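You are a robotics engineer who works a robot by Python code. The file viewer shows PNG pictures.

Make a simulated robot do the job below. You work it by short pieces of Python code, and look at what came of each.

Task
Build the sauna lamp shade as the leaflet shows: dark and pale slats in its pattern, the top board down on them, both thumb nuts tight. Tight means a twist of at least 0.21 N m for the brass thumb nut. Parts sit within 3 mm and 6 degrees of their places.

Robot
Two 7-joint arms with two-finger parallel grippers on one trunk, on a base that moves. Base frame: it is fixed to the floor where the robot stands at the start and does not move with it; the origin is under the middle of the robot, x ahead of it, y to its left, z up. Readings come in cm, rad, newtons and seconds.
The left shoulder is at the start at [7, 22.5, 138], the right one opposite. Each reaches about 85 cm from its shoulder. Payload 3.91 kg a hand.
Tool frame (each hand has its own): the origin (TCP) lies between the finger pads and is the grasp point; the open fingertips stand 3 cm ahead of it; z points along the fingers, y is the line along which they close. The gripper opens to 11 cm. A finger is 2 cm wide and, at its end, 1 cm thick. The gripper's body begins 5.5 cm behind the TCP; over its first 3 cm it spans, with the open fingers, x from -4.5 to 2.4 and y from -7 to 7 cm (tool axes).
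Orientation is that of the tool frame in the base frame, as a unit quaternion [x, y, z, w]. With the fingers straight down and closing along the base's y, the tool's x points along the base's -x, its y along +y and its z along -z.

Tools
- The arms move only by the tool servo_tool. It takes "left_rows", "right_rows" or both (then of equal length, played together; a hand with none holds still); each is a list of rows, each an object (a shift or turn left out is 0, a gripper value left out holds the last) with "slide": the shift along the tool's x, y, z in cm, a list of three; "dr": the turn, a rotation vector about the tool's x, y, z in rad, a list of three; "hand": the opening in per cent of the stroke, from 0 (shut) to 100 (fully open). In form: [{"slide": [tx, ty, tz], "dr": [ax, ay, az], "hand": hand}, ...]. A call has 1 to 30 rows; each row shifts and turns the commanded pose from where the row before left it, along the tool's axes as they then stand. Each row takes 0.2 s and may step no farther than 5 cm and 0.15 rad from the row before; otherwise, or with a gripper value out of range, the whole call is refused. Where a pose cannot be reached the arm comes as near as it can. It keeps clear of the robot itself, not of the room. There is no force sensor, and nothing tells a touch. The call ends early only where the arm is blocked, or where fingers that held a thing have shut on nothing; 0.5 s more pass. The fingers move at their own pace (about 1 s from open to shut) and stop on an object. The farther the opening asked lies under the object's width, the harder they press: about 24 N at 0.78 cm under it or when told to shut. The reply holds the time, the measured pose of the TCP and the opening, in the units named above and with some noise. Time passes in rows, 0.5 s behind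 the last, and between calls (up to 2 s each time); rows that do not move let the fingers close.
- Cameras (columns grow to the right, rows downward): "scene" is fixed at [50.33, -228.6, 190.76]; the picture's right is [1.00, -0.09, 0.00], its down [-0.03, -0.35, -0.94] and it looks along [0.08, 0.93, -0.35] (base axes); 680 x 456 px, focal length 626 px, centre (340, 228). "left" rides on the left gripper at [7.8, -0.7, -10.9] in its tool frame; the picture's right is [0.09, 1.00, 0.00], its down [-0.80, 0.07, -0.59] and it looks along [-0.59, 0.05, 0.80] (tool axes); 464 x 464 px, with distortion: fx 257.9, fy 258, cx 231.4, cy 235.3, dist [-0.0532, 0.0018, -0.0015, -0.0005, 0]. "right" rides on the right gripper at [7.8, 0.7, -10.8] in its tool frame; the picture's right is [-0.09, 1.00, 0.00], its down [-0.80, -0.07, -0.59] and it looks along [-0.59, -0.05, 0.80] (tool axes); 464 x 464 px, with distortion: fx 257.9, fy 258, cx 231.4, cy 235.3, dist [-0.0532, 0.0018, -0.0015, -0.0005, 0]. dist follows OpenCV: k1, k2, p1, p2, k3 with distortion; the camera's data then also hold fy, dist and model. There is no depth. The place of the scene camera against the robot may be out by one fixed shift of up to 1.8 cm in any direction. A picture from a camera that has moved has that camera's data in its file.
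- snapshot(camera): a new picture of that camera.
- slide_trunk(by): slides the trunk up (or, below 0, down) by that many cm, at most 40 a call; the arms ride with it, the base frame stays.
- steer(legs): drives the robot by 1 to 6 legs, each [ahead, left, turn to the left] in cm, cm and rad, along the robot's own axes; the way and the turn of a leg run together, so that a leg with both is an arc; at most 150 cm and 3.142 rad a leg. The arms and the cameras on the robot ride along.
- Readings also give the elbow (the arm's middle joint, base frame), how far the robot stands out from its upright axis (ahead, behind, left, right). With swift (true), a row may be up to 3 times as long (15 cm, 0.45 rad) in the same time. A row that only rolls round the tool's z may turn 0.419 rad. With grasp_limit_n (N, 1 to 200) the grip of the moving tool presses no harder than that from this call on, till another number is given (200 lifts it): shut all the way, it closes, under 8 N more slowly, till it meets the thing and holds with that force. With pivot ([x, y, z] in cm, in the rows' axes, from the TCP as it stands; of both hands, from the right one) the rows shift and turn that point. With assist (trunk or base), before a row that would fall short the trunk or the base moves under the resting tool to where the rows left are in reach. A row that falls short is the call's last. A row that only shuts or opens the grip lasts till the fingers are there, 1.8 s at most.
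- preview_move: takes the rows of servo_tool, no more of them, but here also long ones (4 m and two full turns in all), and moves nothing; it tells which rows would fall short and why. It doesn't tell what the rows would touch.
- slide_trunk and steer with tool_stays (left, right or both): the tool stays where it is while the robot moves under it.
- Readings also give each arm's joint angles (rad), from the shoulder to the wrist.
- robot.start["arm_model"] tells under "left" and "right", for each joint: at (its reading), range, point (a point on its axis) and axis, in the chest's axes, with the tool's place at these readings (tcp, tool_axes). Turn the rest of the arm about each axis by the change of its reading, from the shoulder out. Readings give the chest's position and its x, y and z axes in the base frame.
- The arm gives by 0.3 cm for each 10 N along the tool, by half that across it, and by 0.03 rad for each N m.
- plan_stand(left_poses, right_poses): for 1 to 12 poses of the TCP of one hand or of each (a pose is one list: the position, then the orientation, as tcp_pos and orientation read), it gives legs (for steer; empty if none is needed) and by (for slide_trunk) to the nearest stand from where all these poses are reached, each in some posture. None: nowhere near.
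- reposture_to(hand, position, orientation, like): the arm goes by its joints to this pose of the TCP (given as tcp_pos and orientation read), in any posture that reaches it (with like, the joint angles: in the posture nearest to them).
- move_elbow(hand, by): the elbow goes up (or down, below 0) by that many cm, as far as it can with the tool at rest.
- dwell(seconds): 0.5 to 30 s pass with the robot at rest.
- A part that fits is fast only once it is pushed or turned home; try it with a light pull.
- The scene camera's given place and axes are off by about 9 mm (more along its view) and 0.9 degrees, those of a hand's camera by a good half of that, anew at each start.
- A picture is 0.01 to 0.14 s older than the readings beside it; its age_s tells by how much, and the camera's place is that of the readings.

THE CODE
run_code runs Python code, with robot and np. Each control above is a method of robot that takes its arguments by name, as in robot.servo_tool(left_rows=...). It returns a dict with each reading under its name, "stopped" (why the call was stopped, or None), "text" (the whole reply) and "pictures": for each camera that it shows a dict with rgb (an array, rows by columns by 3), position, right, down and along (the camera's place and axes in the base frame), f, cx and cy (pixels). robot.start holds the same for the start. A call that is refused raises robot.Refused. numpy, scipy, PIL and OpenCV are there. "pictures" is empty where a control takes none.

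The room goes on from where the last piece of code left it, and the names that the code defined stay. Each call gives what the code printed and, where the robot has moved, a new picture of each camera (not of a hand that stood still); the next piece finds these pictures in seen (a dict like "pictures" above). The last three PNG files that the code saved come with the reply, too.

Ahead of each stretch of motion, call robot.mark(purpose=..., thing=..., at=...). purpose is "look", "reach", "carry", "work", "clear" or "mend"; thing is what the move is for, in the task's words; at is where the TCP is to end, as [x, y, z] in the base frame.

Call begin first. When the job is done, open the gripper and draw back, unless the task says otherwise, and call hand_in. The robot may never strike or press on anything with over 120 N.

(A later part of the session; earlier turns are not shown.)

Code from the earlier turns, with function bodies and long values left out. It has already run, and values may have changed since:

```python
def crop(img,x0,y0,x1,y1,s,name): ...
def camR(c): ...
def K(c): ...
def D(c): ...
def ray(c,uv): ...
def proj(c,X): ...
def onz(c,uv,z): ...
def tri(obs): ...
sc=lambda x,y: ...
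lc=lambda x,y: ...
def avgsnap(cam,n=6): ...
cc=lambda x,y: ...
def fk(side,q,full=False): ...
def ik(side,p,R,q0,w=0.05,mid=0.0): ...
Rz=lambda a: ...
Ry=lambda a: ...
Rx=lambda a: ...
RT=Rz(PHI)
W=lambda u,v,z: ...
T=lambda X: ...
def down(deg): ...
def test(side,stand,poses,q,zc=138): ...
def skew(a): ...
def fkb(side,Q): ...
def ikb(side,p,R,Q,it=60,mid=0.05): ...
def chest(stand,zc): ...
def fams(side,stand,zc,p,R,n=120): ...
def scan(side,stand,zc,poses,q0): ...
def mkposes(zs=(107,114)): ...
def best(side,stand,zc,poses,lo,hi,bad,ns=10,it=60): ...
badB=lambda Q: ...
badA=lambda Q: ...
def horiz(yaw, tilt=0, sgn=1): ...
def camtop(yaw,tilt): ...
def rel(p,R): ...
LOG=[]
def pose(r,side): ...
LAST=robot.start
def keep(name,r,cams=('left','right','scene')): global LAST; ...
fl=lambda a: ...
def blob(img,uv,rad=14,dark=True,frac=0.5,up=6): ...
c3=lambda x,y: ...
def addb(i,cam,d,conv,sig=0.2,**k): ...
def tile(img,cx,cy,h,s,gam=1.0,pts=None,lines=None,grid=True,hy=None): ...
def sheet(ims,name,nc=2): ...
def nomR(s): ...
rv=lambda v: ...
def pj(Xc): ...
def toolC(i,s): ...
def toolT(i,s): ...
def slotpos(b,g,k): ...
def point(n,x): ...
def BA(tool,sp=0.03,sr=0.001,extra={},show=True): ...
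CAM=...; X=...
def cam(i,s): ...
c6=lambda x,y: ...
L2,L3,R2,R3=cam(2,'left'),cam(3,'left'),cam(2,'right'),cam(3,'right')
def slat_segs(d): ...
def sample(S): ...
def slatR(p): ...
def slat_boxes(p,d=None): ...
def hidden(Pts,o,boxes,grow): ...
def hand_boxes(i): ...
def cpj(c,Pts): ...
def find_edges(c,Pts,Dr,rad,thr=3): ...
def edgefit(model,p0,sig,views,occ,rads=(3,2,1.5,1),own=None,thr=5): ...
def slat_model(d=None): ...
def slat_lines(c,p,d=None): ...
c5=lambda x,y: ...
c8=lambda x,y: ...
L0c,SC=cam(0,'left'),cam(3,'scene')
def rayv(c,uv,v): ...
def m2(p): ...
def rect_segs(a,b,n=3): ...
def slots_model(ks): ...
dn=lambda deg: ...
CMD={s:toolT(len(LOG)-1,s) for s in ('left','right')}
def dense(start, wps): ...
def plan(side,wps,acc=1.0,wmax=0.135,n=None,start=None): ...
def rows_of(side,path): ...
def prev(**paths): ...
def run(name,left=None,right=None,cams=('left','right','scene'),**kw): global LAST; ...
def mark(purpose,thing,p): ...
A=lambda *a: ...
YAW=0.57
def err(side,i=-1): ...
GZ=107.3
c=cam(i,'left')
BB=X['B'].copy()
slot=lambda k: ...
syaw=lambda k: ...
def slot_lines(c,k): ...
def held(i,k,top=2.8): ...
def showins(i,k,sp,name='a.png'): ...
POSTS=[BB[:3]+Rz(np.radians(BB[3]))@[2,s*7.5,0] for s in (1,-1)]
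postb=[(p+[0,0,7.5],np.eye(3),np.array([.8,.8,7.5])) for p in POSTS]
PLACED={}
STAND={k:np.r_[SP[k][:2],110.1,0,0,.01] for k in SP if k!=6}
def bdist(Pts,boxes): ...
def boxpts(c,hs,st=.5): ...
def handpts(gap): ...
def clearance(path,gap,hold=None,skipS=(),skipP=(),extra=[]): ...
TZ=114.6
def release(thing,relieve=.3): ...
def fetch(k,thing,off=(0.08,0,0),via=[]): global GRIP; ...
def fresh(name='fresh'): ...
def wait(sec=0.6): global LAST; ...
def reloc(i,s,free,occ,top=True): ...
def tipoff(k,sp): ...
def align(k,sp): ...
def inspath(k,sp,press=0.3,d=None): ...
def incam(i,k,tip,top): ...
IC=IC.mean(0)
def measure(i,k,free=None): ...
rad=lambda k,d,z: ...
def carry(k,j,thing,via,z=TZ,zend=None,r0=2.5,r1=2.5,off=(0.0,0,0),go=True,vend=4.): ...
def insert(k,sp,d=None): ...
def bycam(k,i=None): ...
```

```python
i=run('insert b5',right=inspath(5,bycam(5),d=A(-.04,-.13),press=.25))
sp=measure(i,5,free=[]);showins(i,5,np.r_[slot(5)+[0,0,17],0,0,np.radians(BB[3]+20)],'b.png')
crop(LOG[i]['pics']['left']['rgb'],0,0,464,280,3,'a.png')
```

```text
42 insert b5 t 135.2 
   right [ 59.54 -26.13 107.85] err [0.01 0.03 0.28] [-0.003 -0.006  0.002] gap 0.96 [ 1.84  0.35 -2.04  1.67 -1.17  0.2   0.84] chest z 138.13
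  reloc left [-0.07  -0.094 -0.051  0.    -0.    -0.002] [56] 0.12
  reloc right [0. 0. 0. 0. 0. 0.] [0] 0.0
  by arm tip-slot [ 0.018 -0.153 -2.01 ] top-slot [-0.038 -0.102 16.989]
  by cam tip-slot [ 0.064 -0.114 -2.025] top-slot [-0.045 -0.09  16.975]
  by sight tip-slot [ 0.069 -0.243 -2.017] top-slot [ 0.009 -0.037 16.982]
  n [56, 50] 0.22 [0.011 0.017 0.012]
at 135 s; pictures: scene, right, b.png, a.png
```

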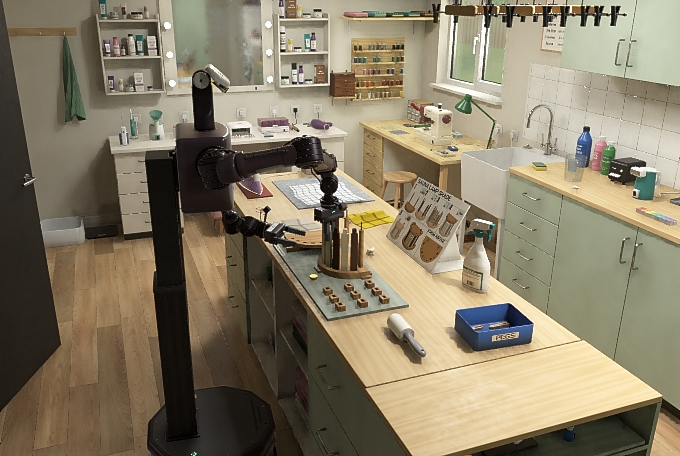

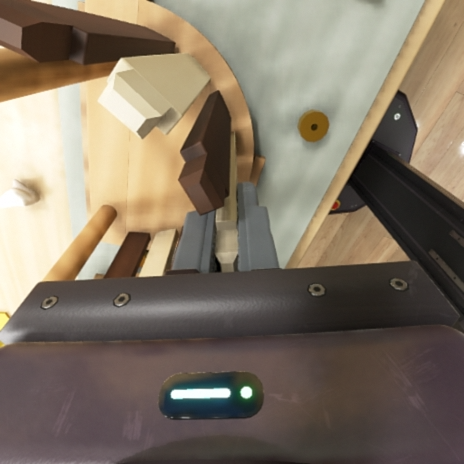

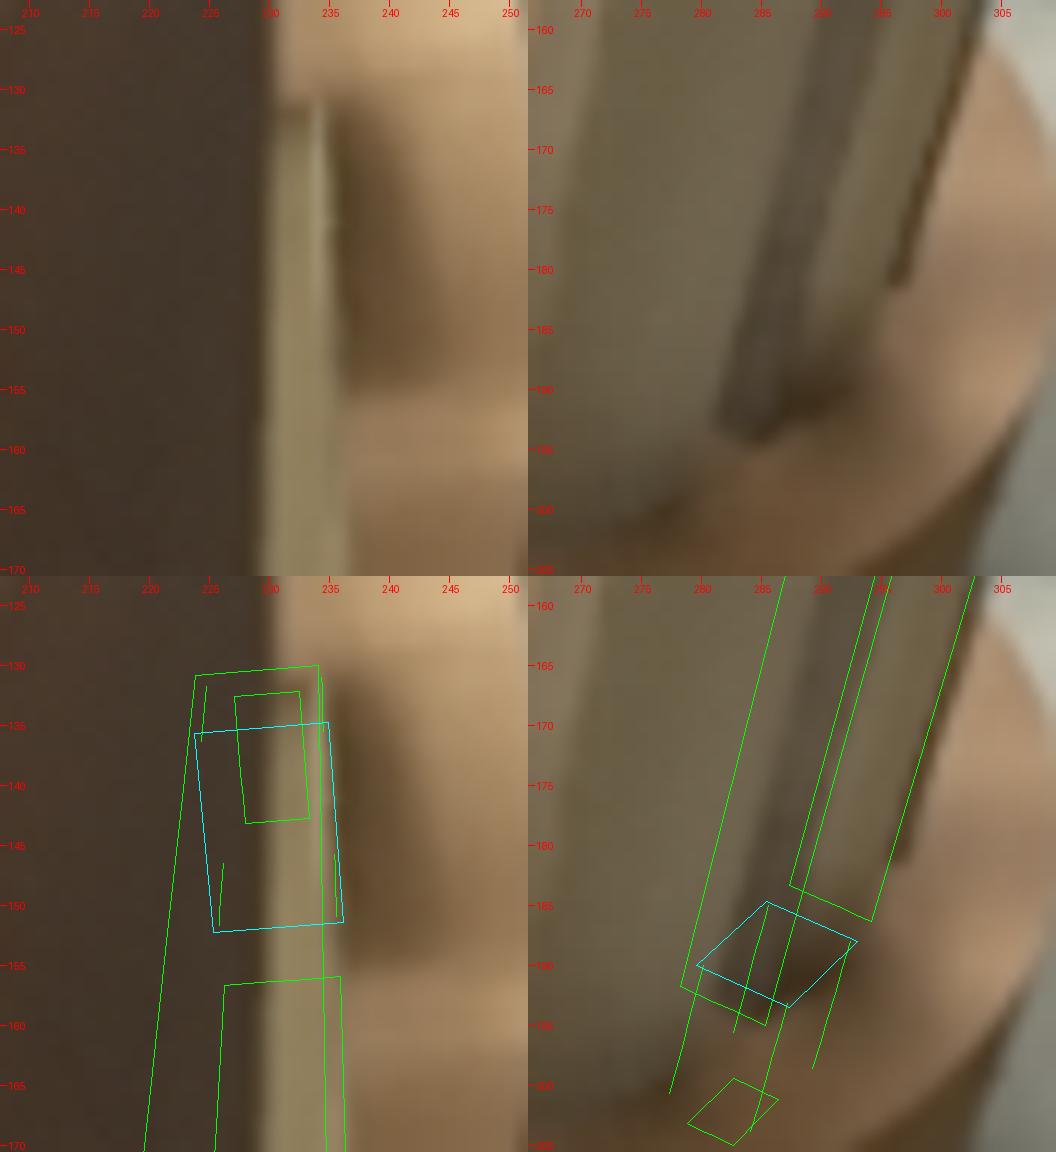

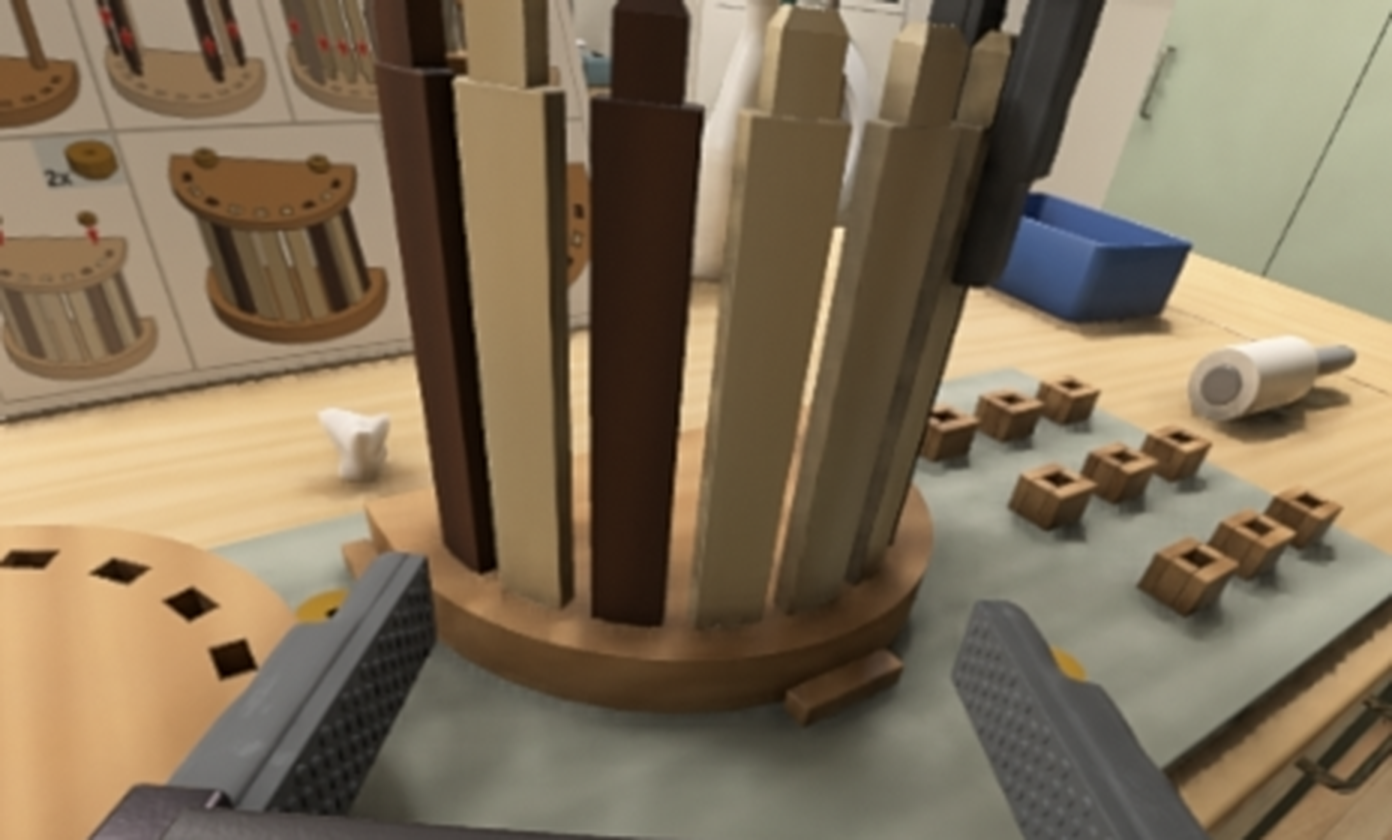

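```python
PLACED[5]=np.r_[slot(5)+[0,0,17],0,0,np.radians(BB[3]+20)]
R6,R25,R10,R17,R21,R29=[cam(j,'right') for j in (6,25,10,17,21,29)]
sheet([tile(R2['rgb'],395,205,50,6),tile(L0c['rgb'],295,85,50,6),tile(L2['rgb'],60,245,50,6),tile(LOG[2]['pics']['scene']['rgb'],295,245,25,12)],'a.png')
sheet([tile(R17['rgb'],160,165,35,8),tile(R21['rgb'],40,88,40,7),tile(R29['rgb'],110,120,35,8),tile(L2['rgb'],285,155,17,16)],'b.png')
sheet([tile(cam(33,'right')['rgb'],380,200,84,4,hy=100),tile(R10['rgb'],390,110,84,4,hy=110)],'c.png')
```

```text
at 135 s; pictures: a.png, b.png, c.png
```

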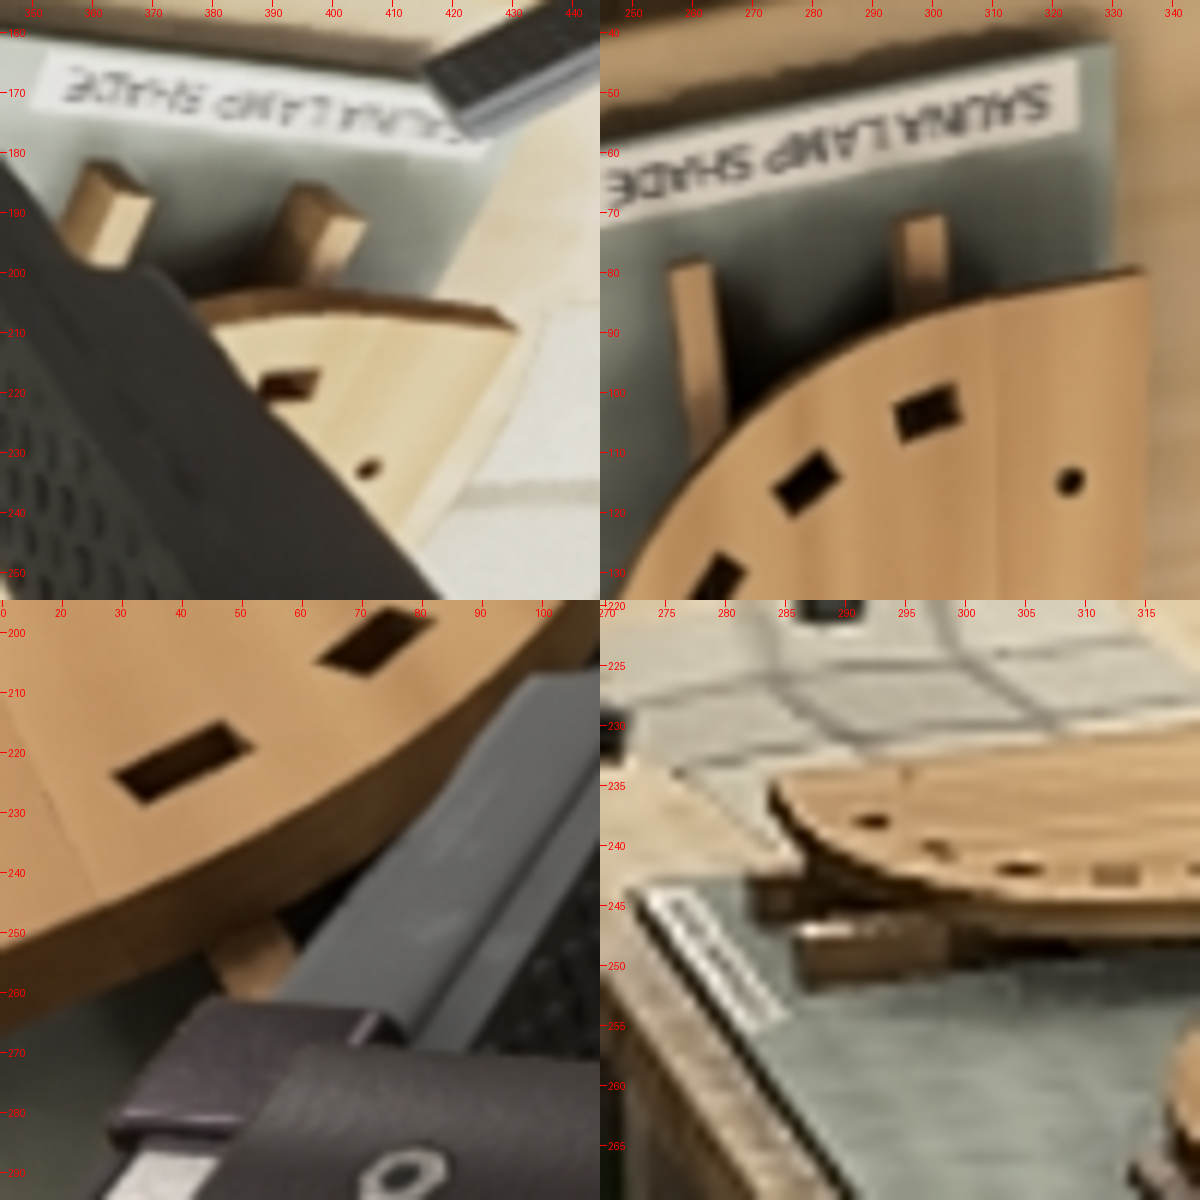

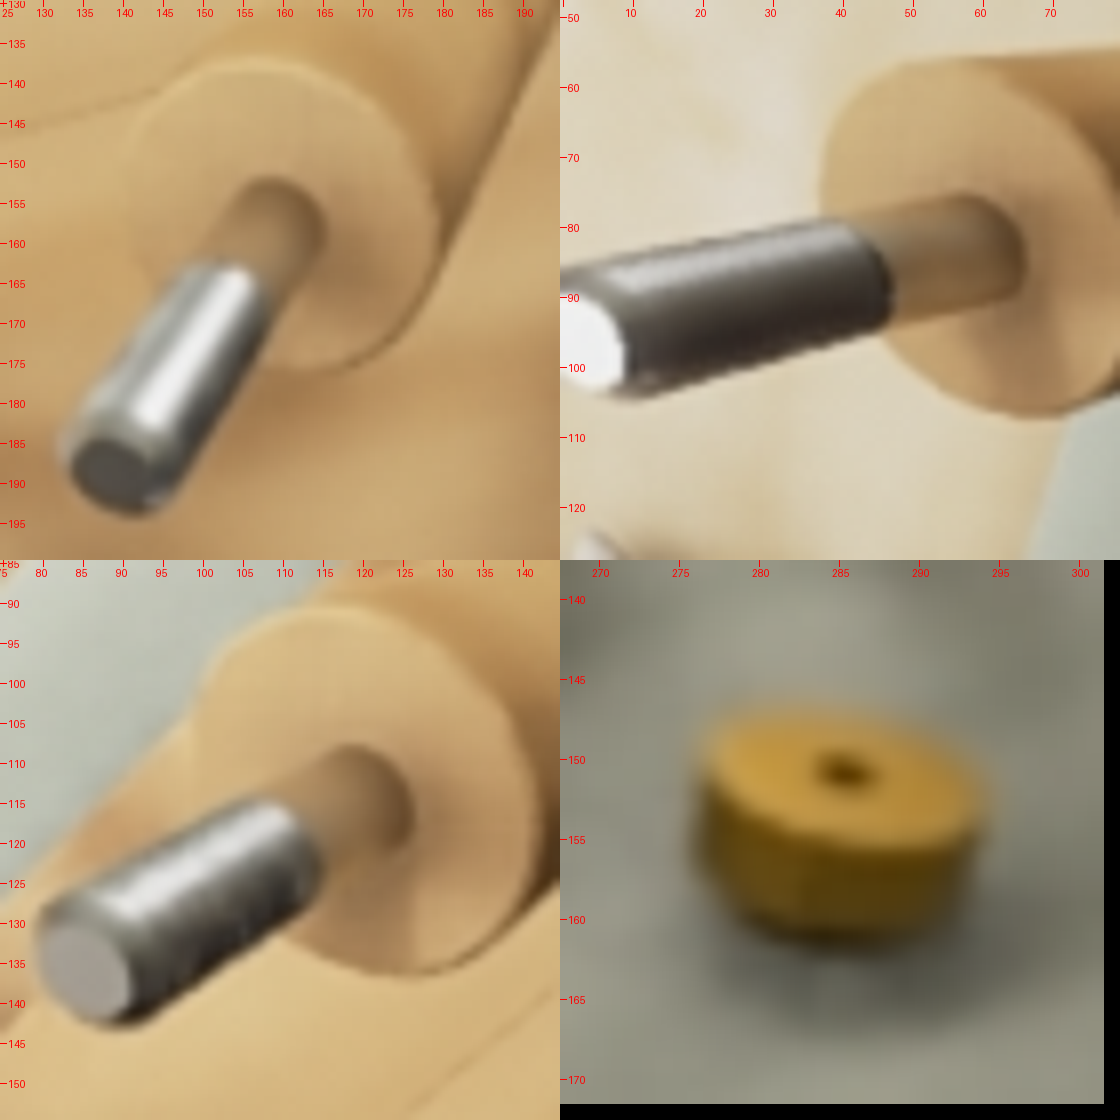

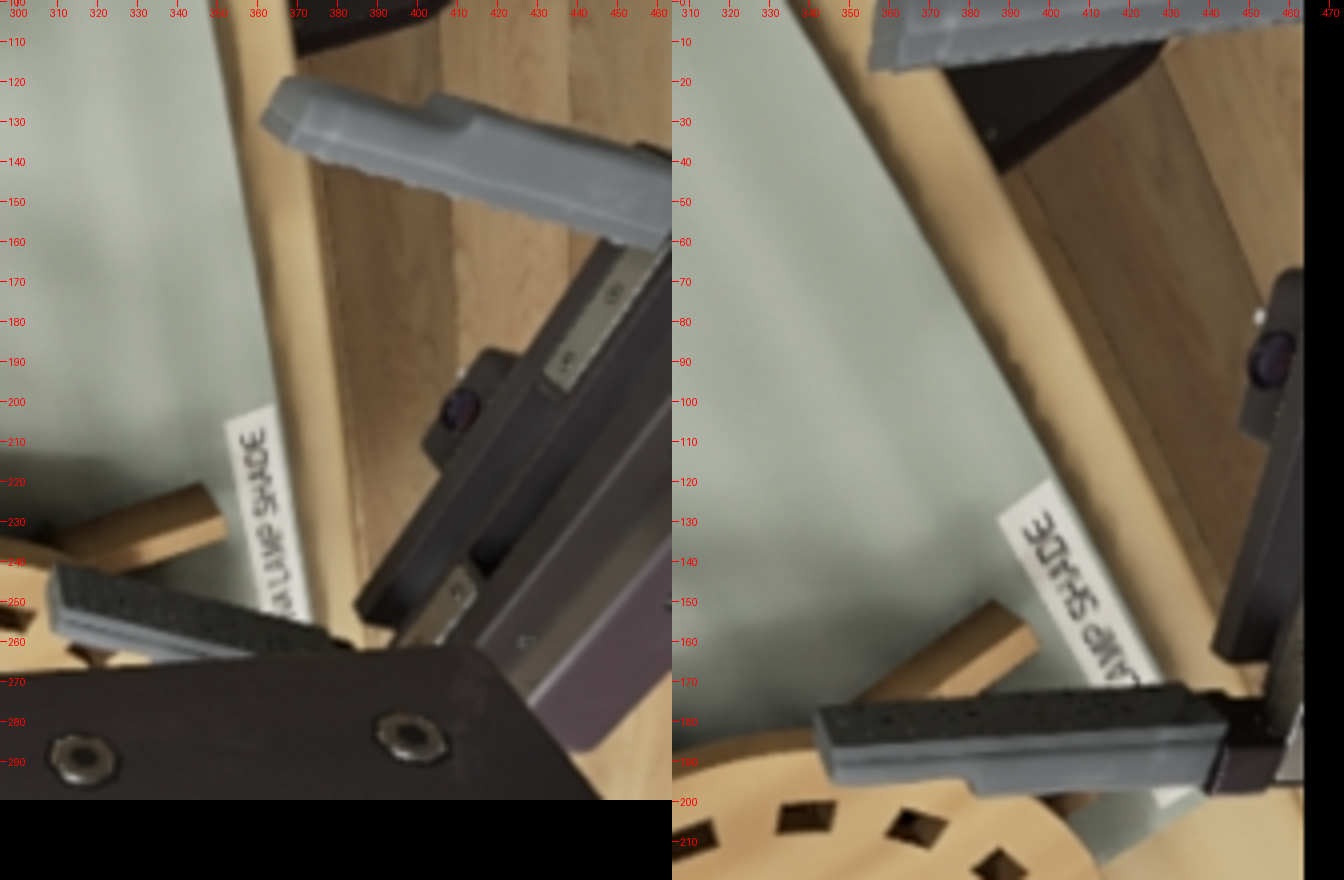

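```python
R33=cam(33,'right')
print('board corner',tri([(R2,(431,209.5)),(L0c,(335.7,80.3))]))
def onu(c,uv,u): o,d=ray(c,uv);return o+d*(u-o[0])/d[0]
print('board corner lower',onu(R2,(427,205.8),51.85))
print('batten A top',tri([(R2,(405.7,190.7)),(L0c,(302,70))]),tri([(R2,(400,190.5)),(L0c,(295,71.3))]))
print('batten B top',tri([(R2,(370,187.2)),(L0c,(263,77.8))]),tri([(R2,(364,186.8)),(L0c,(256,79.3))]))
print('batten B foot',onu(R2,(359.3,181),49.85))
print('mat corner',onz(L0c,(330,42),91.15))
for z in (90.4,90.55,90.75):print('table edge',z,onz(L0c,lc(600,113),z),onz(L0c,lc(1000,5),z),onz(R10,(415,90),z),onz(R33,(378,190),z),onz(R3,c3(1040,70),z),onz(L2,c3(1297,346),z))
print('mat edge',onz(R10,(376,72),91.15),onz(R33,(358,160),91.15))
print('rod tip',tri([(R17,(138.2,188.8)),(R29,(85.2,136)),(R21,(3,96.5))]))
print('post top',tri([(R17,(159.7,157.3)),(R29,(120.4,114)),(R21,(59.5,82))]))
print('rod base r',onz(R29,(126.5,116),108.66),onz(R29,(119,107.5),108.66),onz(R29,(79.4,133.5),111.9),onz(R29,(91,138.5),111.9))
def circ(r,z,n=24):
    a=np.arange(n)*2*np.pi/n;return np.c_[r*np.cos(a),r*np.sin(a),np.full(n,z)],np.c_[-np.sin(a),np.cos(a),0*a]
def nutm(p):
    a,b=circ(p[3],0);return a+p[:3],b
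print('nut1',edgefit(nutm,np.r_[X['n1'],1.4],[.2,.2,.2,.3],[(cam(j,'right'),hand_boxes(j)) for j in (3,37,38,41,42)]+[(L2,[])],[],rads=(2,1)))
print('nut2',edgefit(nutm,np.r_[X['n2'],1.4],[.2,.2,.02,.3],[(cam(j,'right'),hand_boxes(j)) for j in (6,7,25,26)]+[(L0c,[])],[],rads=(2,1)))
pl,Rl=toolT(10,'left')
for n,a,b in (('rail corner',(441,162),(384,251.5)),('finger tip in',(341,176),(308.5,239.5))):
    Xx,res=tri([(R10,a),(R33,b)]);print(n,Rl.T@(Xx-pl),res)
def ontool(c,uv,x):
    o,d=ray(c,uv);o=Rl.T@(o-pl);d=Rl.T@d;return o+d*(x-o[0])/d[0]
for p_ in ((343,186),(346,195.5),(379,194),(382,199),(438,196.5),(443,181),(442,198),(455,198)):print(p_,ontool(R10,p_,1))
Lq=cam(10,'left')
for p_ in ((48,262),(25,326),(14,310),(30,282),(414,289),(443,345),(0,365)):print(p_,ontool(Lq,p_,2.3),ontool(Lq,p_,1.2))
```

```text
board corner (array([51.675, 10.004, 94.555]), [array([-0.12,  0.09]), array([ 0.07, -0.15])])
board corner lower [51.85  10.474 92.974]
batten A top (array([49.651,  5.315, 93.102]), [array([-0.02,  0.02]), array([ 0.01, -0.03])]) (array([49.635,  4.204, 93.319]), [array([ 0.01, -0.01]), array([-0.01,  0.02])])
batten B top (array([49.719, -0.689, 93.16 ]), [array([ 0.12, -0.11]), array([-0.06,  0.16])]) (array([49.703, -1.781, 93.35 ]), [array([ 0.03, -0.03]), array([-0.01,  0.04])])
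batten B foot [49.85  -1.442 90.894]
mat corner [46.762 10.117 91.15 ]
table edge 90.4 [45.318 -9.92  90.4  ] [44.187 10.748 90.4  ] [44.282 -5.105 90.4  ] [44.819 -4.176 90.4  ] [ 44.433 -19.416  90.4  ] [ 44.964 -93.391  90.4  ]
table edge 90.55 [45.318 -9.904 90.55 ] [44.19 10.7  90.55] [44.339 -5.183 90.55 ] [44.875 -4.282 90.55 ] [ 44.459 -19.465  90.55 ] [ 44.862 -92.674  90.55 ]
table edge 90.75 [45.318 -9.883 90.75 ] [44.195 10.636 90.75 ] [44.415 -5.288 90.75 ] [44.95  -4.425 90.75 ] [ 44.493 -19.529  90.75 ] [ 44.727 -91.718  90.75 ]
mat edge [46.926 -9.828 91.15 ] [46.968 -9.853 91.15 ]
rod tip (array([ 70.948, -29.977, 112.059]), [array([0.31, 0.65]), array([-2.16, -0.43]), array([ 1.7 , -0.57])])
post top (array([ 70.96 , -30.028, 108.67 ]), [array([0.14, 0.61]), array([-1.52, -0.57]), array([ 1.17, -0.37])])
rod base r [ 70.683 -30.225 108.66 ] [ 71.127 -30.217 108.66 ] [ 71.086 -29.831 111.9  ] [ 70.732 -30.029 111.9  ]
nut1 (array([ 52.208, -29.596,  92.563,   1.41 ]), array([0.007, 0.006, 0.014, 0.004]), [24, 21, 24, 24, 23, 24], 0.2)
nut2 (array([67.554, -7.484, 92.595,  1.435]), array([0.009, 0.008, 0.019, 0.005]), [24, 24, 18, 14, 24], 0.11)
rail corner [-2.147 -5.546 -5.577] [array([-0.34,  0.17]), array([ 0.27, -0.04])]
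finger tip in [-1.441 -5.908  2.896] [array([-0.41,  0.33]), array([ 0.4 , -0.15])]
(343, 186) [ 1.    -5.594  3.173]
(346, 195.5) [ 1.    -6.499  2.851]
(379, 194) [ 1.    -6.538  0.252]
(382, 199) [ 1.    -7.03  -0.065]
(438, 196.5) [ 1.    -7.076 -4.39 ]
(443, 181) [ 1.    -5.696 -4.367]
(442, 198) [ 1.    -7.237 -4.74 ]
(455, 198) [ 1.    -7.3   -5.749]
(48, 262) [ 2.3   -6.042 -5.498] [ 1.2   -7.037 -4.402]
(25, 326) [ 2.3   -5.378 -7.698] [ 1.2   -6.244 -7.03 ]
(14, 310) [ 2.3   -5.922 -7.284] [ 1.2   -6.894 -6.535]
(30, 282) [ 2.3   -6.087 -6.336] [ 1.2   -7.09  -5.403]
(414, 289) [ 2.3    5.497 -5.642] [ 1.2    6.746 -4.573]
(443, 345) [ 2.3    5.179 -7.638] [ 1.2    6.366 -6.957]
(0, 365) [ 2.3   -5.337 -8.667] [ 1.2   -6.194 -8.186]
at 135 s; pictures: none, as the robot has not moved
```

```python
release('pale slat')
hz=lambda yaw,tilt=0:RT.T@horiz(yaw,tilt,1)
I3=np.eye(3)
def box(u0,u1,v0,v1,z0,z1): return (A(u0+u1,v0+v1,z0+z1)/2,I3,A(u1-u0,v1-v0,z1-z0)/2)
tableb=[box(44.2,130,-90,90,86,90.75),box(46.8,76.8,-62,10.2,90,91.15)]
battb=[box(49.6,74,4.2,5.35,91,93.15),box(49.6,74,-1.8,-.65,91,93.15)]
topb=[box(51.75,76,-6,10.1,93.15,94.65)]
RG=hz(0.25,6);PG=A(52.0,7.65,96.4);PRE=PG-5*RG[:,2]-A(0,0,.45)
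lw=[dict(p=A(44,4,100.5),R=hz(-3,6),r=3),dict(p=PRE,R=RG,v=2.5)]
rw=[dict(p=A(65.5,-23.2,122.5),R=dn(0.5))]
n=max(len(plan('left',lw)),len(plan('right',rw)))
pl_=[(p,R,64.) for p,R,h in plan('left',lw,n=n)];pr_=[(p,R,12.) for p,R,h in plan('right',rw,n=n)]
clearance(pl_[:5],11,extra=tableb+battb+topb);clearance(pl_,7,extra=tableb+battb+topb);clearance(pr_,3.5)
prev(left=pl_,right=pr_)
def holem(p):
    a,b=circ(p[3],0,12);return a+p[:3],b
for nme,vs in (('th0',[L0c,R25,R10]),('th1',[L0c,R6,cam(7,'right')])): print(edgefit(holem,np.r_[point(nme,X),.36],[.1,.1,.02,.2],[(c,[]) for c in vs],[],rads=(1.5,1)))
```

```text
43 release t 137.7 
   right [ 59.55 -26.11 114.9 ] err [0.02 0.05 0.3 ] [0.    0.001 0.002] gap 3.56 [ 1.99  0.36 -2.01  1.7  -1.24  0.35  0.84] chest z 138.09
clearance [4.  3.7 3.6 3. ]
clearance [4.  3.7 3.6 3.7 3.3 2.7 2.6 2.6 2.7 2.9 3.3 3.6 3.5 3.4 2.5 1.1 0.6 0.3]
clearance [1.6 1.6 1.8 2.1 2.6 3.2 3.7 4.2 4.8 5.3 5.9 6.6 7.3 8.  8.5 8.8 9.  9.2]
preview {'left': 19, 'right': 19} every row is in reach
(array([56.352,  8.089, 94.645,  0.35 ]), array([0.011, 0.02 , 0.018, 0.009]), [12, 12, 12], 0.11)
(array([71.322,  8.166, 94.649,  0.352]), array([0.015, 0.02 , 0.019, 0.009]), [12, 12, 12], 0.12)
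at 138 s; pictures: scene, right
```

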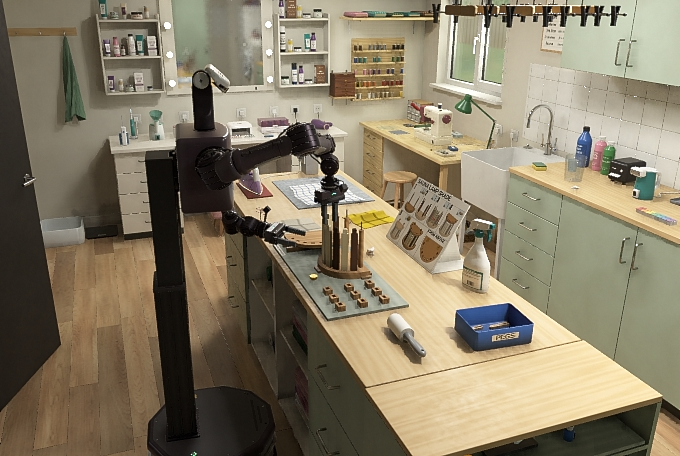

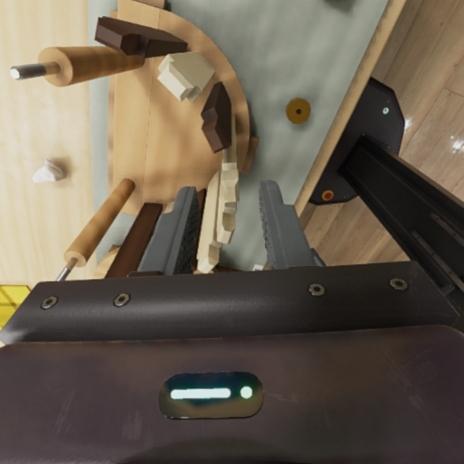

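```python
PRE=PG-4.2*RG[:,2]-A(0,0,.1)
lw=[dict(p=A(43.5,4,100),R=hz(-3,6),r=3),dict(p=PRE,R=RG,v=2.5)]
n=max(len(plan('left',lw)),len(plan('right',rw)))
pl_=[(p,R,64.) for p,R,h in plan('left',lw,n=n)];pr_=[(p,R,12.) for p,R,h in plan('right',rw,n=n)]
cl=clearance(pl_,7,extra=tableb+battb+topb);assert cl>.5 and prev(left=pl_,right=pr_)
mark('reach','top board',PG);i=run('pre board',left=pl_,right=pr_)
def board_segs(th=1.5,Rb=12.1):
    a=np.radians(np.linspace(-90,90,19));o=np.vstack([[4,Rb],np.c_[-Rb*np.cos(a),-Rb*np.sin(a)],[4,-Rb],[4,Rb]]);L_=[np.c_[o,np.full(len(o),z)] for z in (0,-th)]
    return [np.vstack([np.linspace(a,b,5) for a,b in zip(l[:-1],l[1:])]) for l in L_]
c=cam(i,'left');Rb=Rz(np.radians(X['Tb'][3]))
tile(c['rgb'],190,200,120,5,hy=100,lines=[cpj(c,X['Tb'][:3]+l@Rb.T) for l in board_segs()]).save('a.png')
c=cam(i,'right');tile(c['rgb'],230,140,160,4,hy=130,lines=[l for k in PLACED for l in slat_lines(c,PLACED[k])]).save('b.png')
crop(LOG[i]['pics']['scene']['rgb'],230,200,330,270,10,'c.png')
```

```text
clearance [4.  3.7 3.6 3.6 3.1 2.6 2.5 2.5 2.6 3.  3.1 3.5 3.4 3.4 2.4 0.6 0.5 0.6]
Traceback (most recent call last):
  File "code47", line 6, in <module>
    cl=clearance(pl_,7,extra=tableb+battb+topb);assert cl>.5 and prev(left=pl_,right=pr_)
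                                                       ^^^^^^^^^^^^^^^^^^^^^^^^^^^^^^^^^^
AssertionError
at 138 s; pictures: none, as the robot has not moved
```

```python
def handpts(gap):
    g=gap/2;return np.vstack([boxpts([0,s*(g+.5),-1.25],[1,.5,4.25]) for s in (1,-1)]+[boxpts([0,s*(g+.77),-2.6],[1,.77,2.9]) for s in (1,-1)]+[boxpts([0,s*(g+.9),-5.8],[1.3,.9,1.4]) for s in (1,-1)]+[boxpts([-1.05,0,-7.7],[3.45,5.6,2.2],1.),boxpts([8.3,0,-11.7],[2.2,2.2,2.2],1.),boxpts([0,0,-15],[3.5,3.5,5],1.)])
cl=clearance(pl_,7,extra=tableb+battb+topb);assert cl>.5 and prev(left=pl_,right=pr_)
mark('reach','top board',PG);i=run('pre board',left=pl_,right=pr_)
def board_segs(th=1.5,Rb=12.1):
    a=np.radians(np.linspace(-90,90,19));o=np.vstack([[4,Rb],np.c_[-Rb*np.cos(a),-Rb*np.sin(a)],[4,-Rb],[4,Rb]]);L_=[np.c_[o,np.full(len(o),z)] for z in (0,-th)]
    return [np.vstack([np.linspace(a,b,5) for a,b in zip(l[:-1],l[1:])]) for l in L_]
c=cam(i,'left');Rb=Rz(np.radians(X['Tb'][3]))
tile(c['rgb'],190,200,120,5,hy=100,lines=[cpj(c,X['Tb'][:3]+l@Rb.T) for l in board_segs()]).save('a.png')
c=cam(i,'right');tile(c['rgb'],230,140,160,4,hy=130,lines=[l for k in PLACED for l in slat_lines(c,PLACED[k])]).save('b.png')
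crop(LOG[i]['pics']['scene']['rgb'],230,200,330,270,10,'c.png')
```

```text
clearance [4.5 4.3 4.2 3.7 3.2 2.7 2.5 2.5 2.6 3.  3.1 3.5 3.4 3.4 2.4 0.6 0.5 0.5]
Traceback (most recent call last):
  File "code48", line 4, in <module>
    cl=clearance(pl_,7,extra=tableb+battb+topb);assert cl>.5 and prev(left=pl_,right=pr_)
                                                       ^^^^^^^^^^^^^^^^^^^^^^^^^^^^^^^^^^
AssertionError
at 138 s; pictures: none, as the robot has not moved
```

```python
PRE=PG-4.8*RG[:,2]+A(0,0,.15)
lw=[dict(p=A(43.5,4,100),R=hz(-3,6),r=3),dict(p=PRE,R=RG,v=2.5)]
n=max(len(plan('left',lw)),len(plan('right',rw)))
pl_=[(p,R,64.) for p,R,h in plan('left',lw,n=n)];pr_=[(p,R,12.) for p,R,h in plan('right',rw,n=n)]
cl=clearance(pl_,7,extra=tableb+battb+topb);assert cl>.5 and prev(left=pl_,right=pr_)
mark('reach','top board',PG);i=run('pre board',left=pl_,right=pr_)
def board_segs(th=1.5,Rb=12.1):
    a=np.radians(np.linspace(-90,90,19));o=np.vstack([[4,Rb],np.c_[-Rb*np.cos(a),-Rb*np.sin(a)],[4,-Rb],[4,Rb]]);L_=[np.c_[o,np.full(len(o),z)] for z in (0,-th)]
    return [np.vstack([np.linspace(a,b,5) for a,b in zip(l[:-1],l[1:])]) for l in L_]
c=cam(i,'left');Rb=Rz(np.radians(X['Tb'][3]))
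tile(c['rgb'],190,200,120,5,hy=100,lines=[cpj(c,X['Tb'][:3]+l@Rb.T) for l in board_segs()]).save('a.png')
c=cam(i,'right');tile(c['rgb'],230,140,160,4,hy=130,lines=[l for k in PLACED for l in slat_lines(c,PLACED[k])]).save('b.png')
crop(LOG[i]['pics']['scene']['rgb'],230,200,330,270,10,'c.png')
```

```text
clearance [4.5 4.3 4.2 3.7 3.2 2.8 2.5 2.5 2.6 3.  3.  3.4 3.5 3.4 2.7 1.1 0.8 0.9]
preview {'left': 19, 'right': 19} every row is in reach
44 pre board t 142.6 
   left [47.18  7.49 97.34] err [-0.05 -0.14  0.29] [-0.001 -0.003 -0.001] gap 6.99 [-0.58  0.74 -0.86  1.91  1.2   0.15 -1.05] chest z 138.12
   right [ 65.38 -23.22 122.59] err [-0.12 -0.02  0.09] [ 0.001 -0.004 -0.001] gap 1.35 [ 2.12  0.15 -2.06  1.37 -1.3   0.61  2.63] chest z 138.12
at 143 s; pictures: scene, right, left, a.png, b.png, c.png
```

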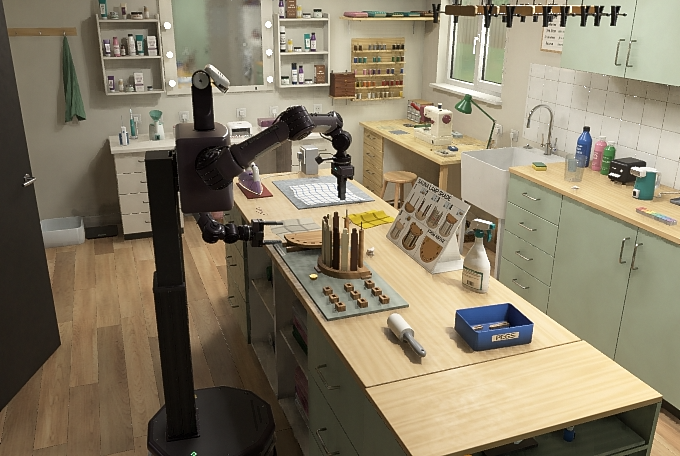

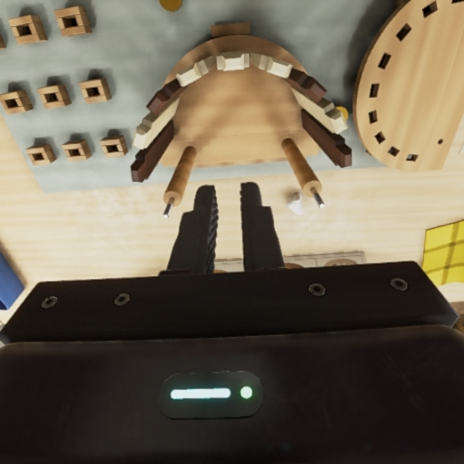

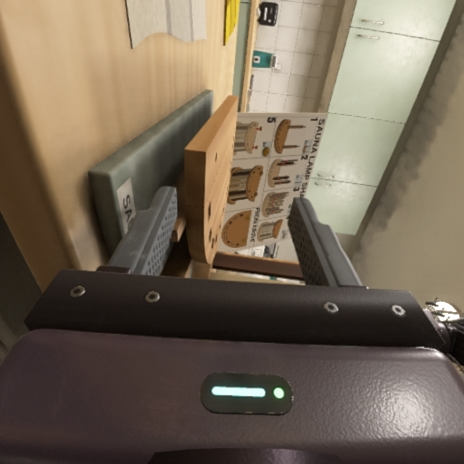

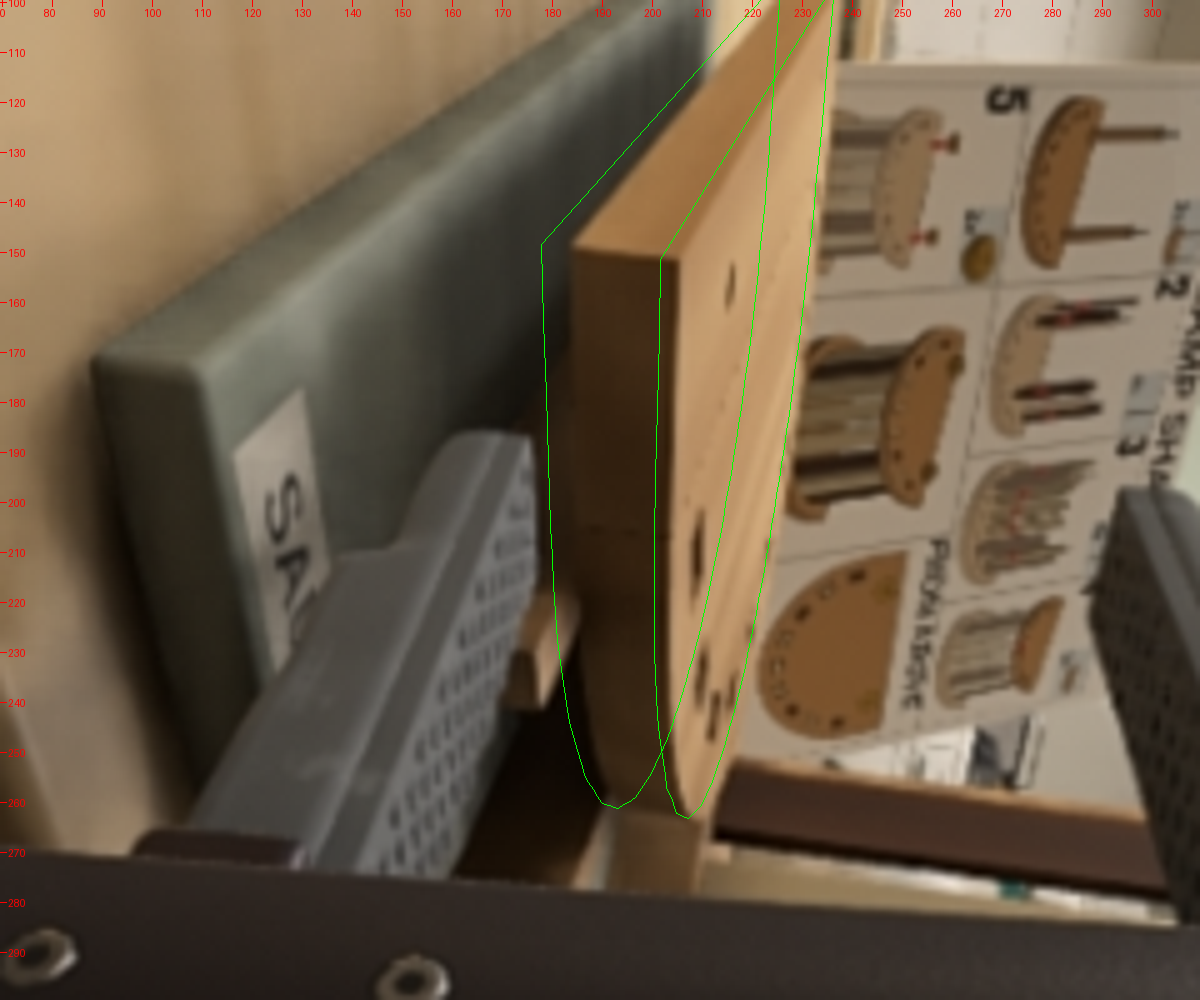

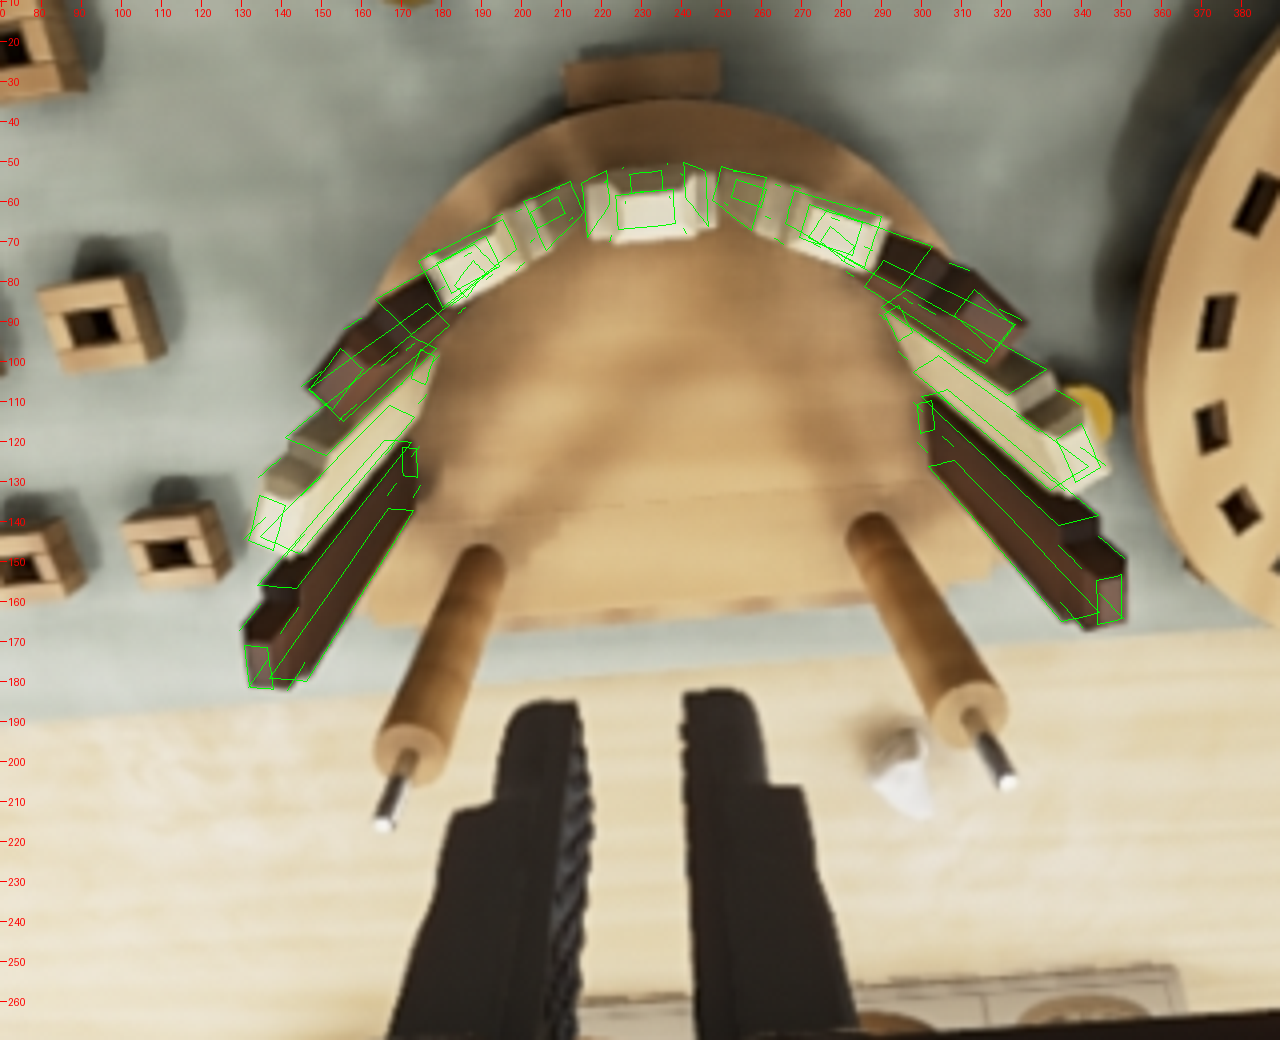

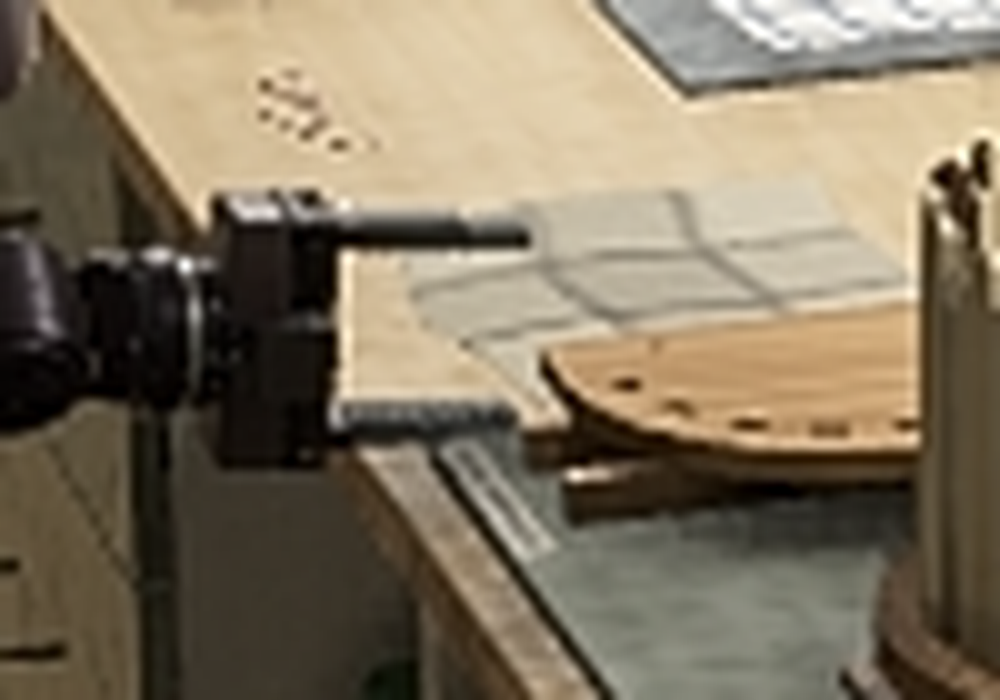

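```python
c=cam(44,'left')
for n,p_,u in (('corner top',(205.5,151.5),51.8),('corner low',(184,148.5),51.8),('edge low at finger',(184,186),51.8),('edge top at finger',(204.5,187),51.8),('mat top',(111.5,185),46.85),('mat foot',(88.5,183),46.85),('batten top',(176.5,230),49.65)): print(n,onu(c,p_,u))
print(toolC(44,'left')[0],toolT(44,'left')[0],CMD['left'][0])
c=cam(44,'right')
for k in range(9):
    occ=postb+[b for j in PLACED if j!=k for b in slat_boxes(PLACED[j])]
    p,sd,n,m=edgefit(slat_model(),PLACED[k],[.2,.2,.01,.01,.01,.02],[(c,hand_boxes(44))],occ,own=slat_boxes,rads=(1.5,1));print(k,p-PLACED[k],m)
print(onz(c,(165.3,215.8),112.06)-POSTS[1],onz(c,(321.7,205),112.06)-POSTS[0])
```

```text
corner top [51.8   10.101 94.871]
corner low [51.8   10.128 93.518]
edge low at finger [51.8    7.578 93.478]
edge top at finger [51.8    7.696 94.88 ]
mat top [46.85   9.639 91.235]
mat foot [46.85   9.592 90.051]
batten top [49.65   5.423 93.491]
[47.264  7.532 97.146] [47.178  7.486 97.34 ] [47.226  7.629 97.052]
0 [ 0.045  0.085  0.001 -0.002  0.001 -0.008] 0.12
1 [ 0.03   0.046  0.001 -0.002  0.001 -0.04 ] 0.08
2 [ 0.023  0.083  0.     0.004 -0.004 -0.019] 0.13
3 [-0.009  0.06  -0.    -0.005 -0.004  0.022] 0.13
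4 [ 0.055  0.064 -0.001 -0.005  0.002  0.014] 0.23
5 [-0.016  0.078  0.    -0.009 -0.    -0.005] 0.12
6 [-0.03   0.09  -0.    -0.003 -0.005  0.003] 0.11
7 [-0.064  0.152  0.001  0.001 -0.     0.034] 0.08
8 [-0.045  0.037  0.     0.001  0.002  0.013] 0.12
[-0.037  0.051 18.4  ] [ 0.015  0.102 18.4  ]
at 143 s; pictures: none, as the robot has not moved
```

```python
PG=A(52.2,7.75,96.38)
path=plan('left',[dict(p=A(49,7.73,96.72),r=.8,v=1.2),dict(p=PG,v=1.2)],acc=.6)
assert prev(left=path)
i=run('under board',left=path);c=cam(i,'left')
tile(c['rgb'],190,200,120,5,hy=100,lines=[cpj(c,X['Tb'][:3]+l@Rb.T) for l in board_segs(1.4,12.05)]).save('a.png')
crop(LOG[i]['pics']['scene']['rgb'],230,200,330,270,10,'c.png')
```

```text
preview {'left': 7} every row is in reach
45 under board t 144.4 
   left [52.21  7.56 96.46] err [ 0.01 -0.19  0.08] [-0.002 -0.005 -0.003] gap 6.99 [-0.47  0.73 -0.81  1.85  1.1   0.08 -1.03] chest z 138.12
at 144 s; pictures: scene, left, a.png, c.png
```

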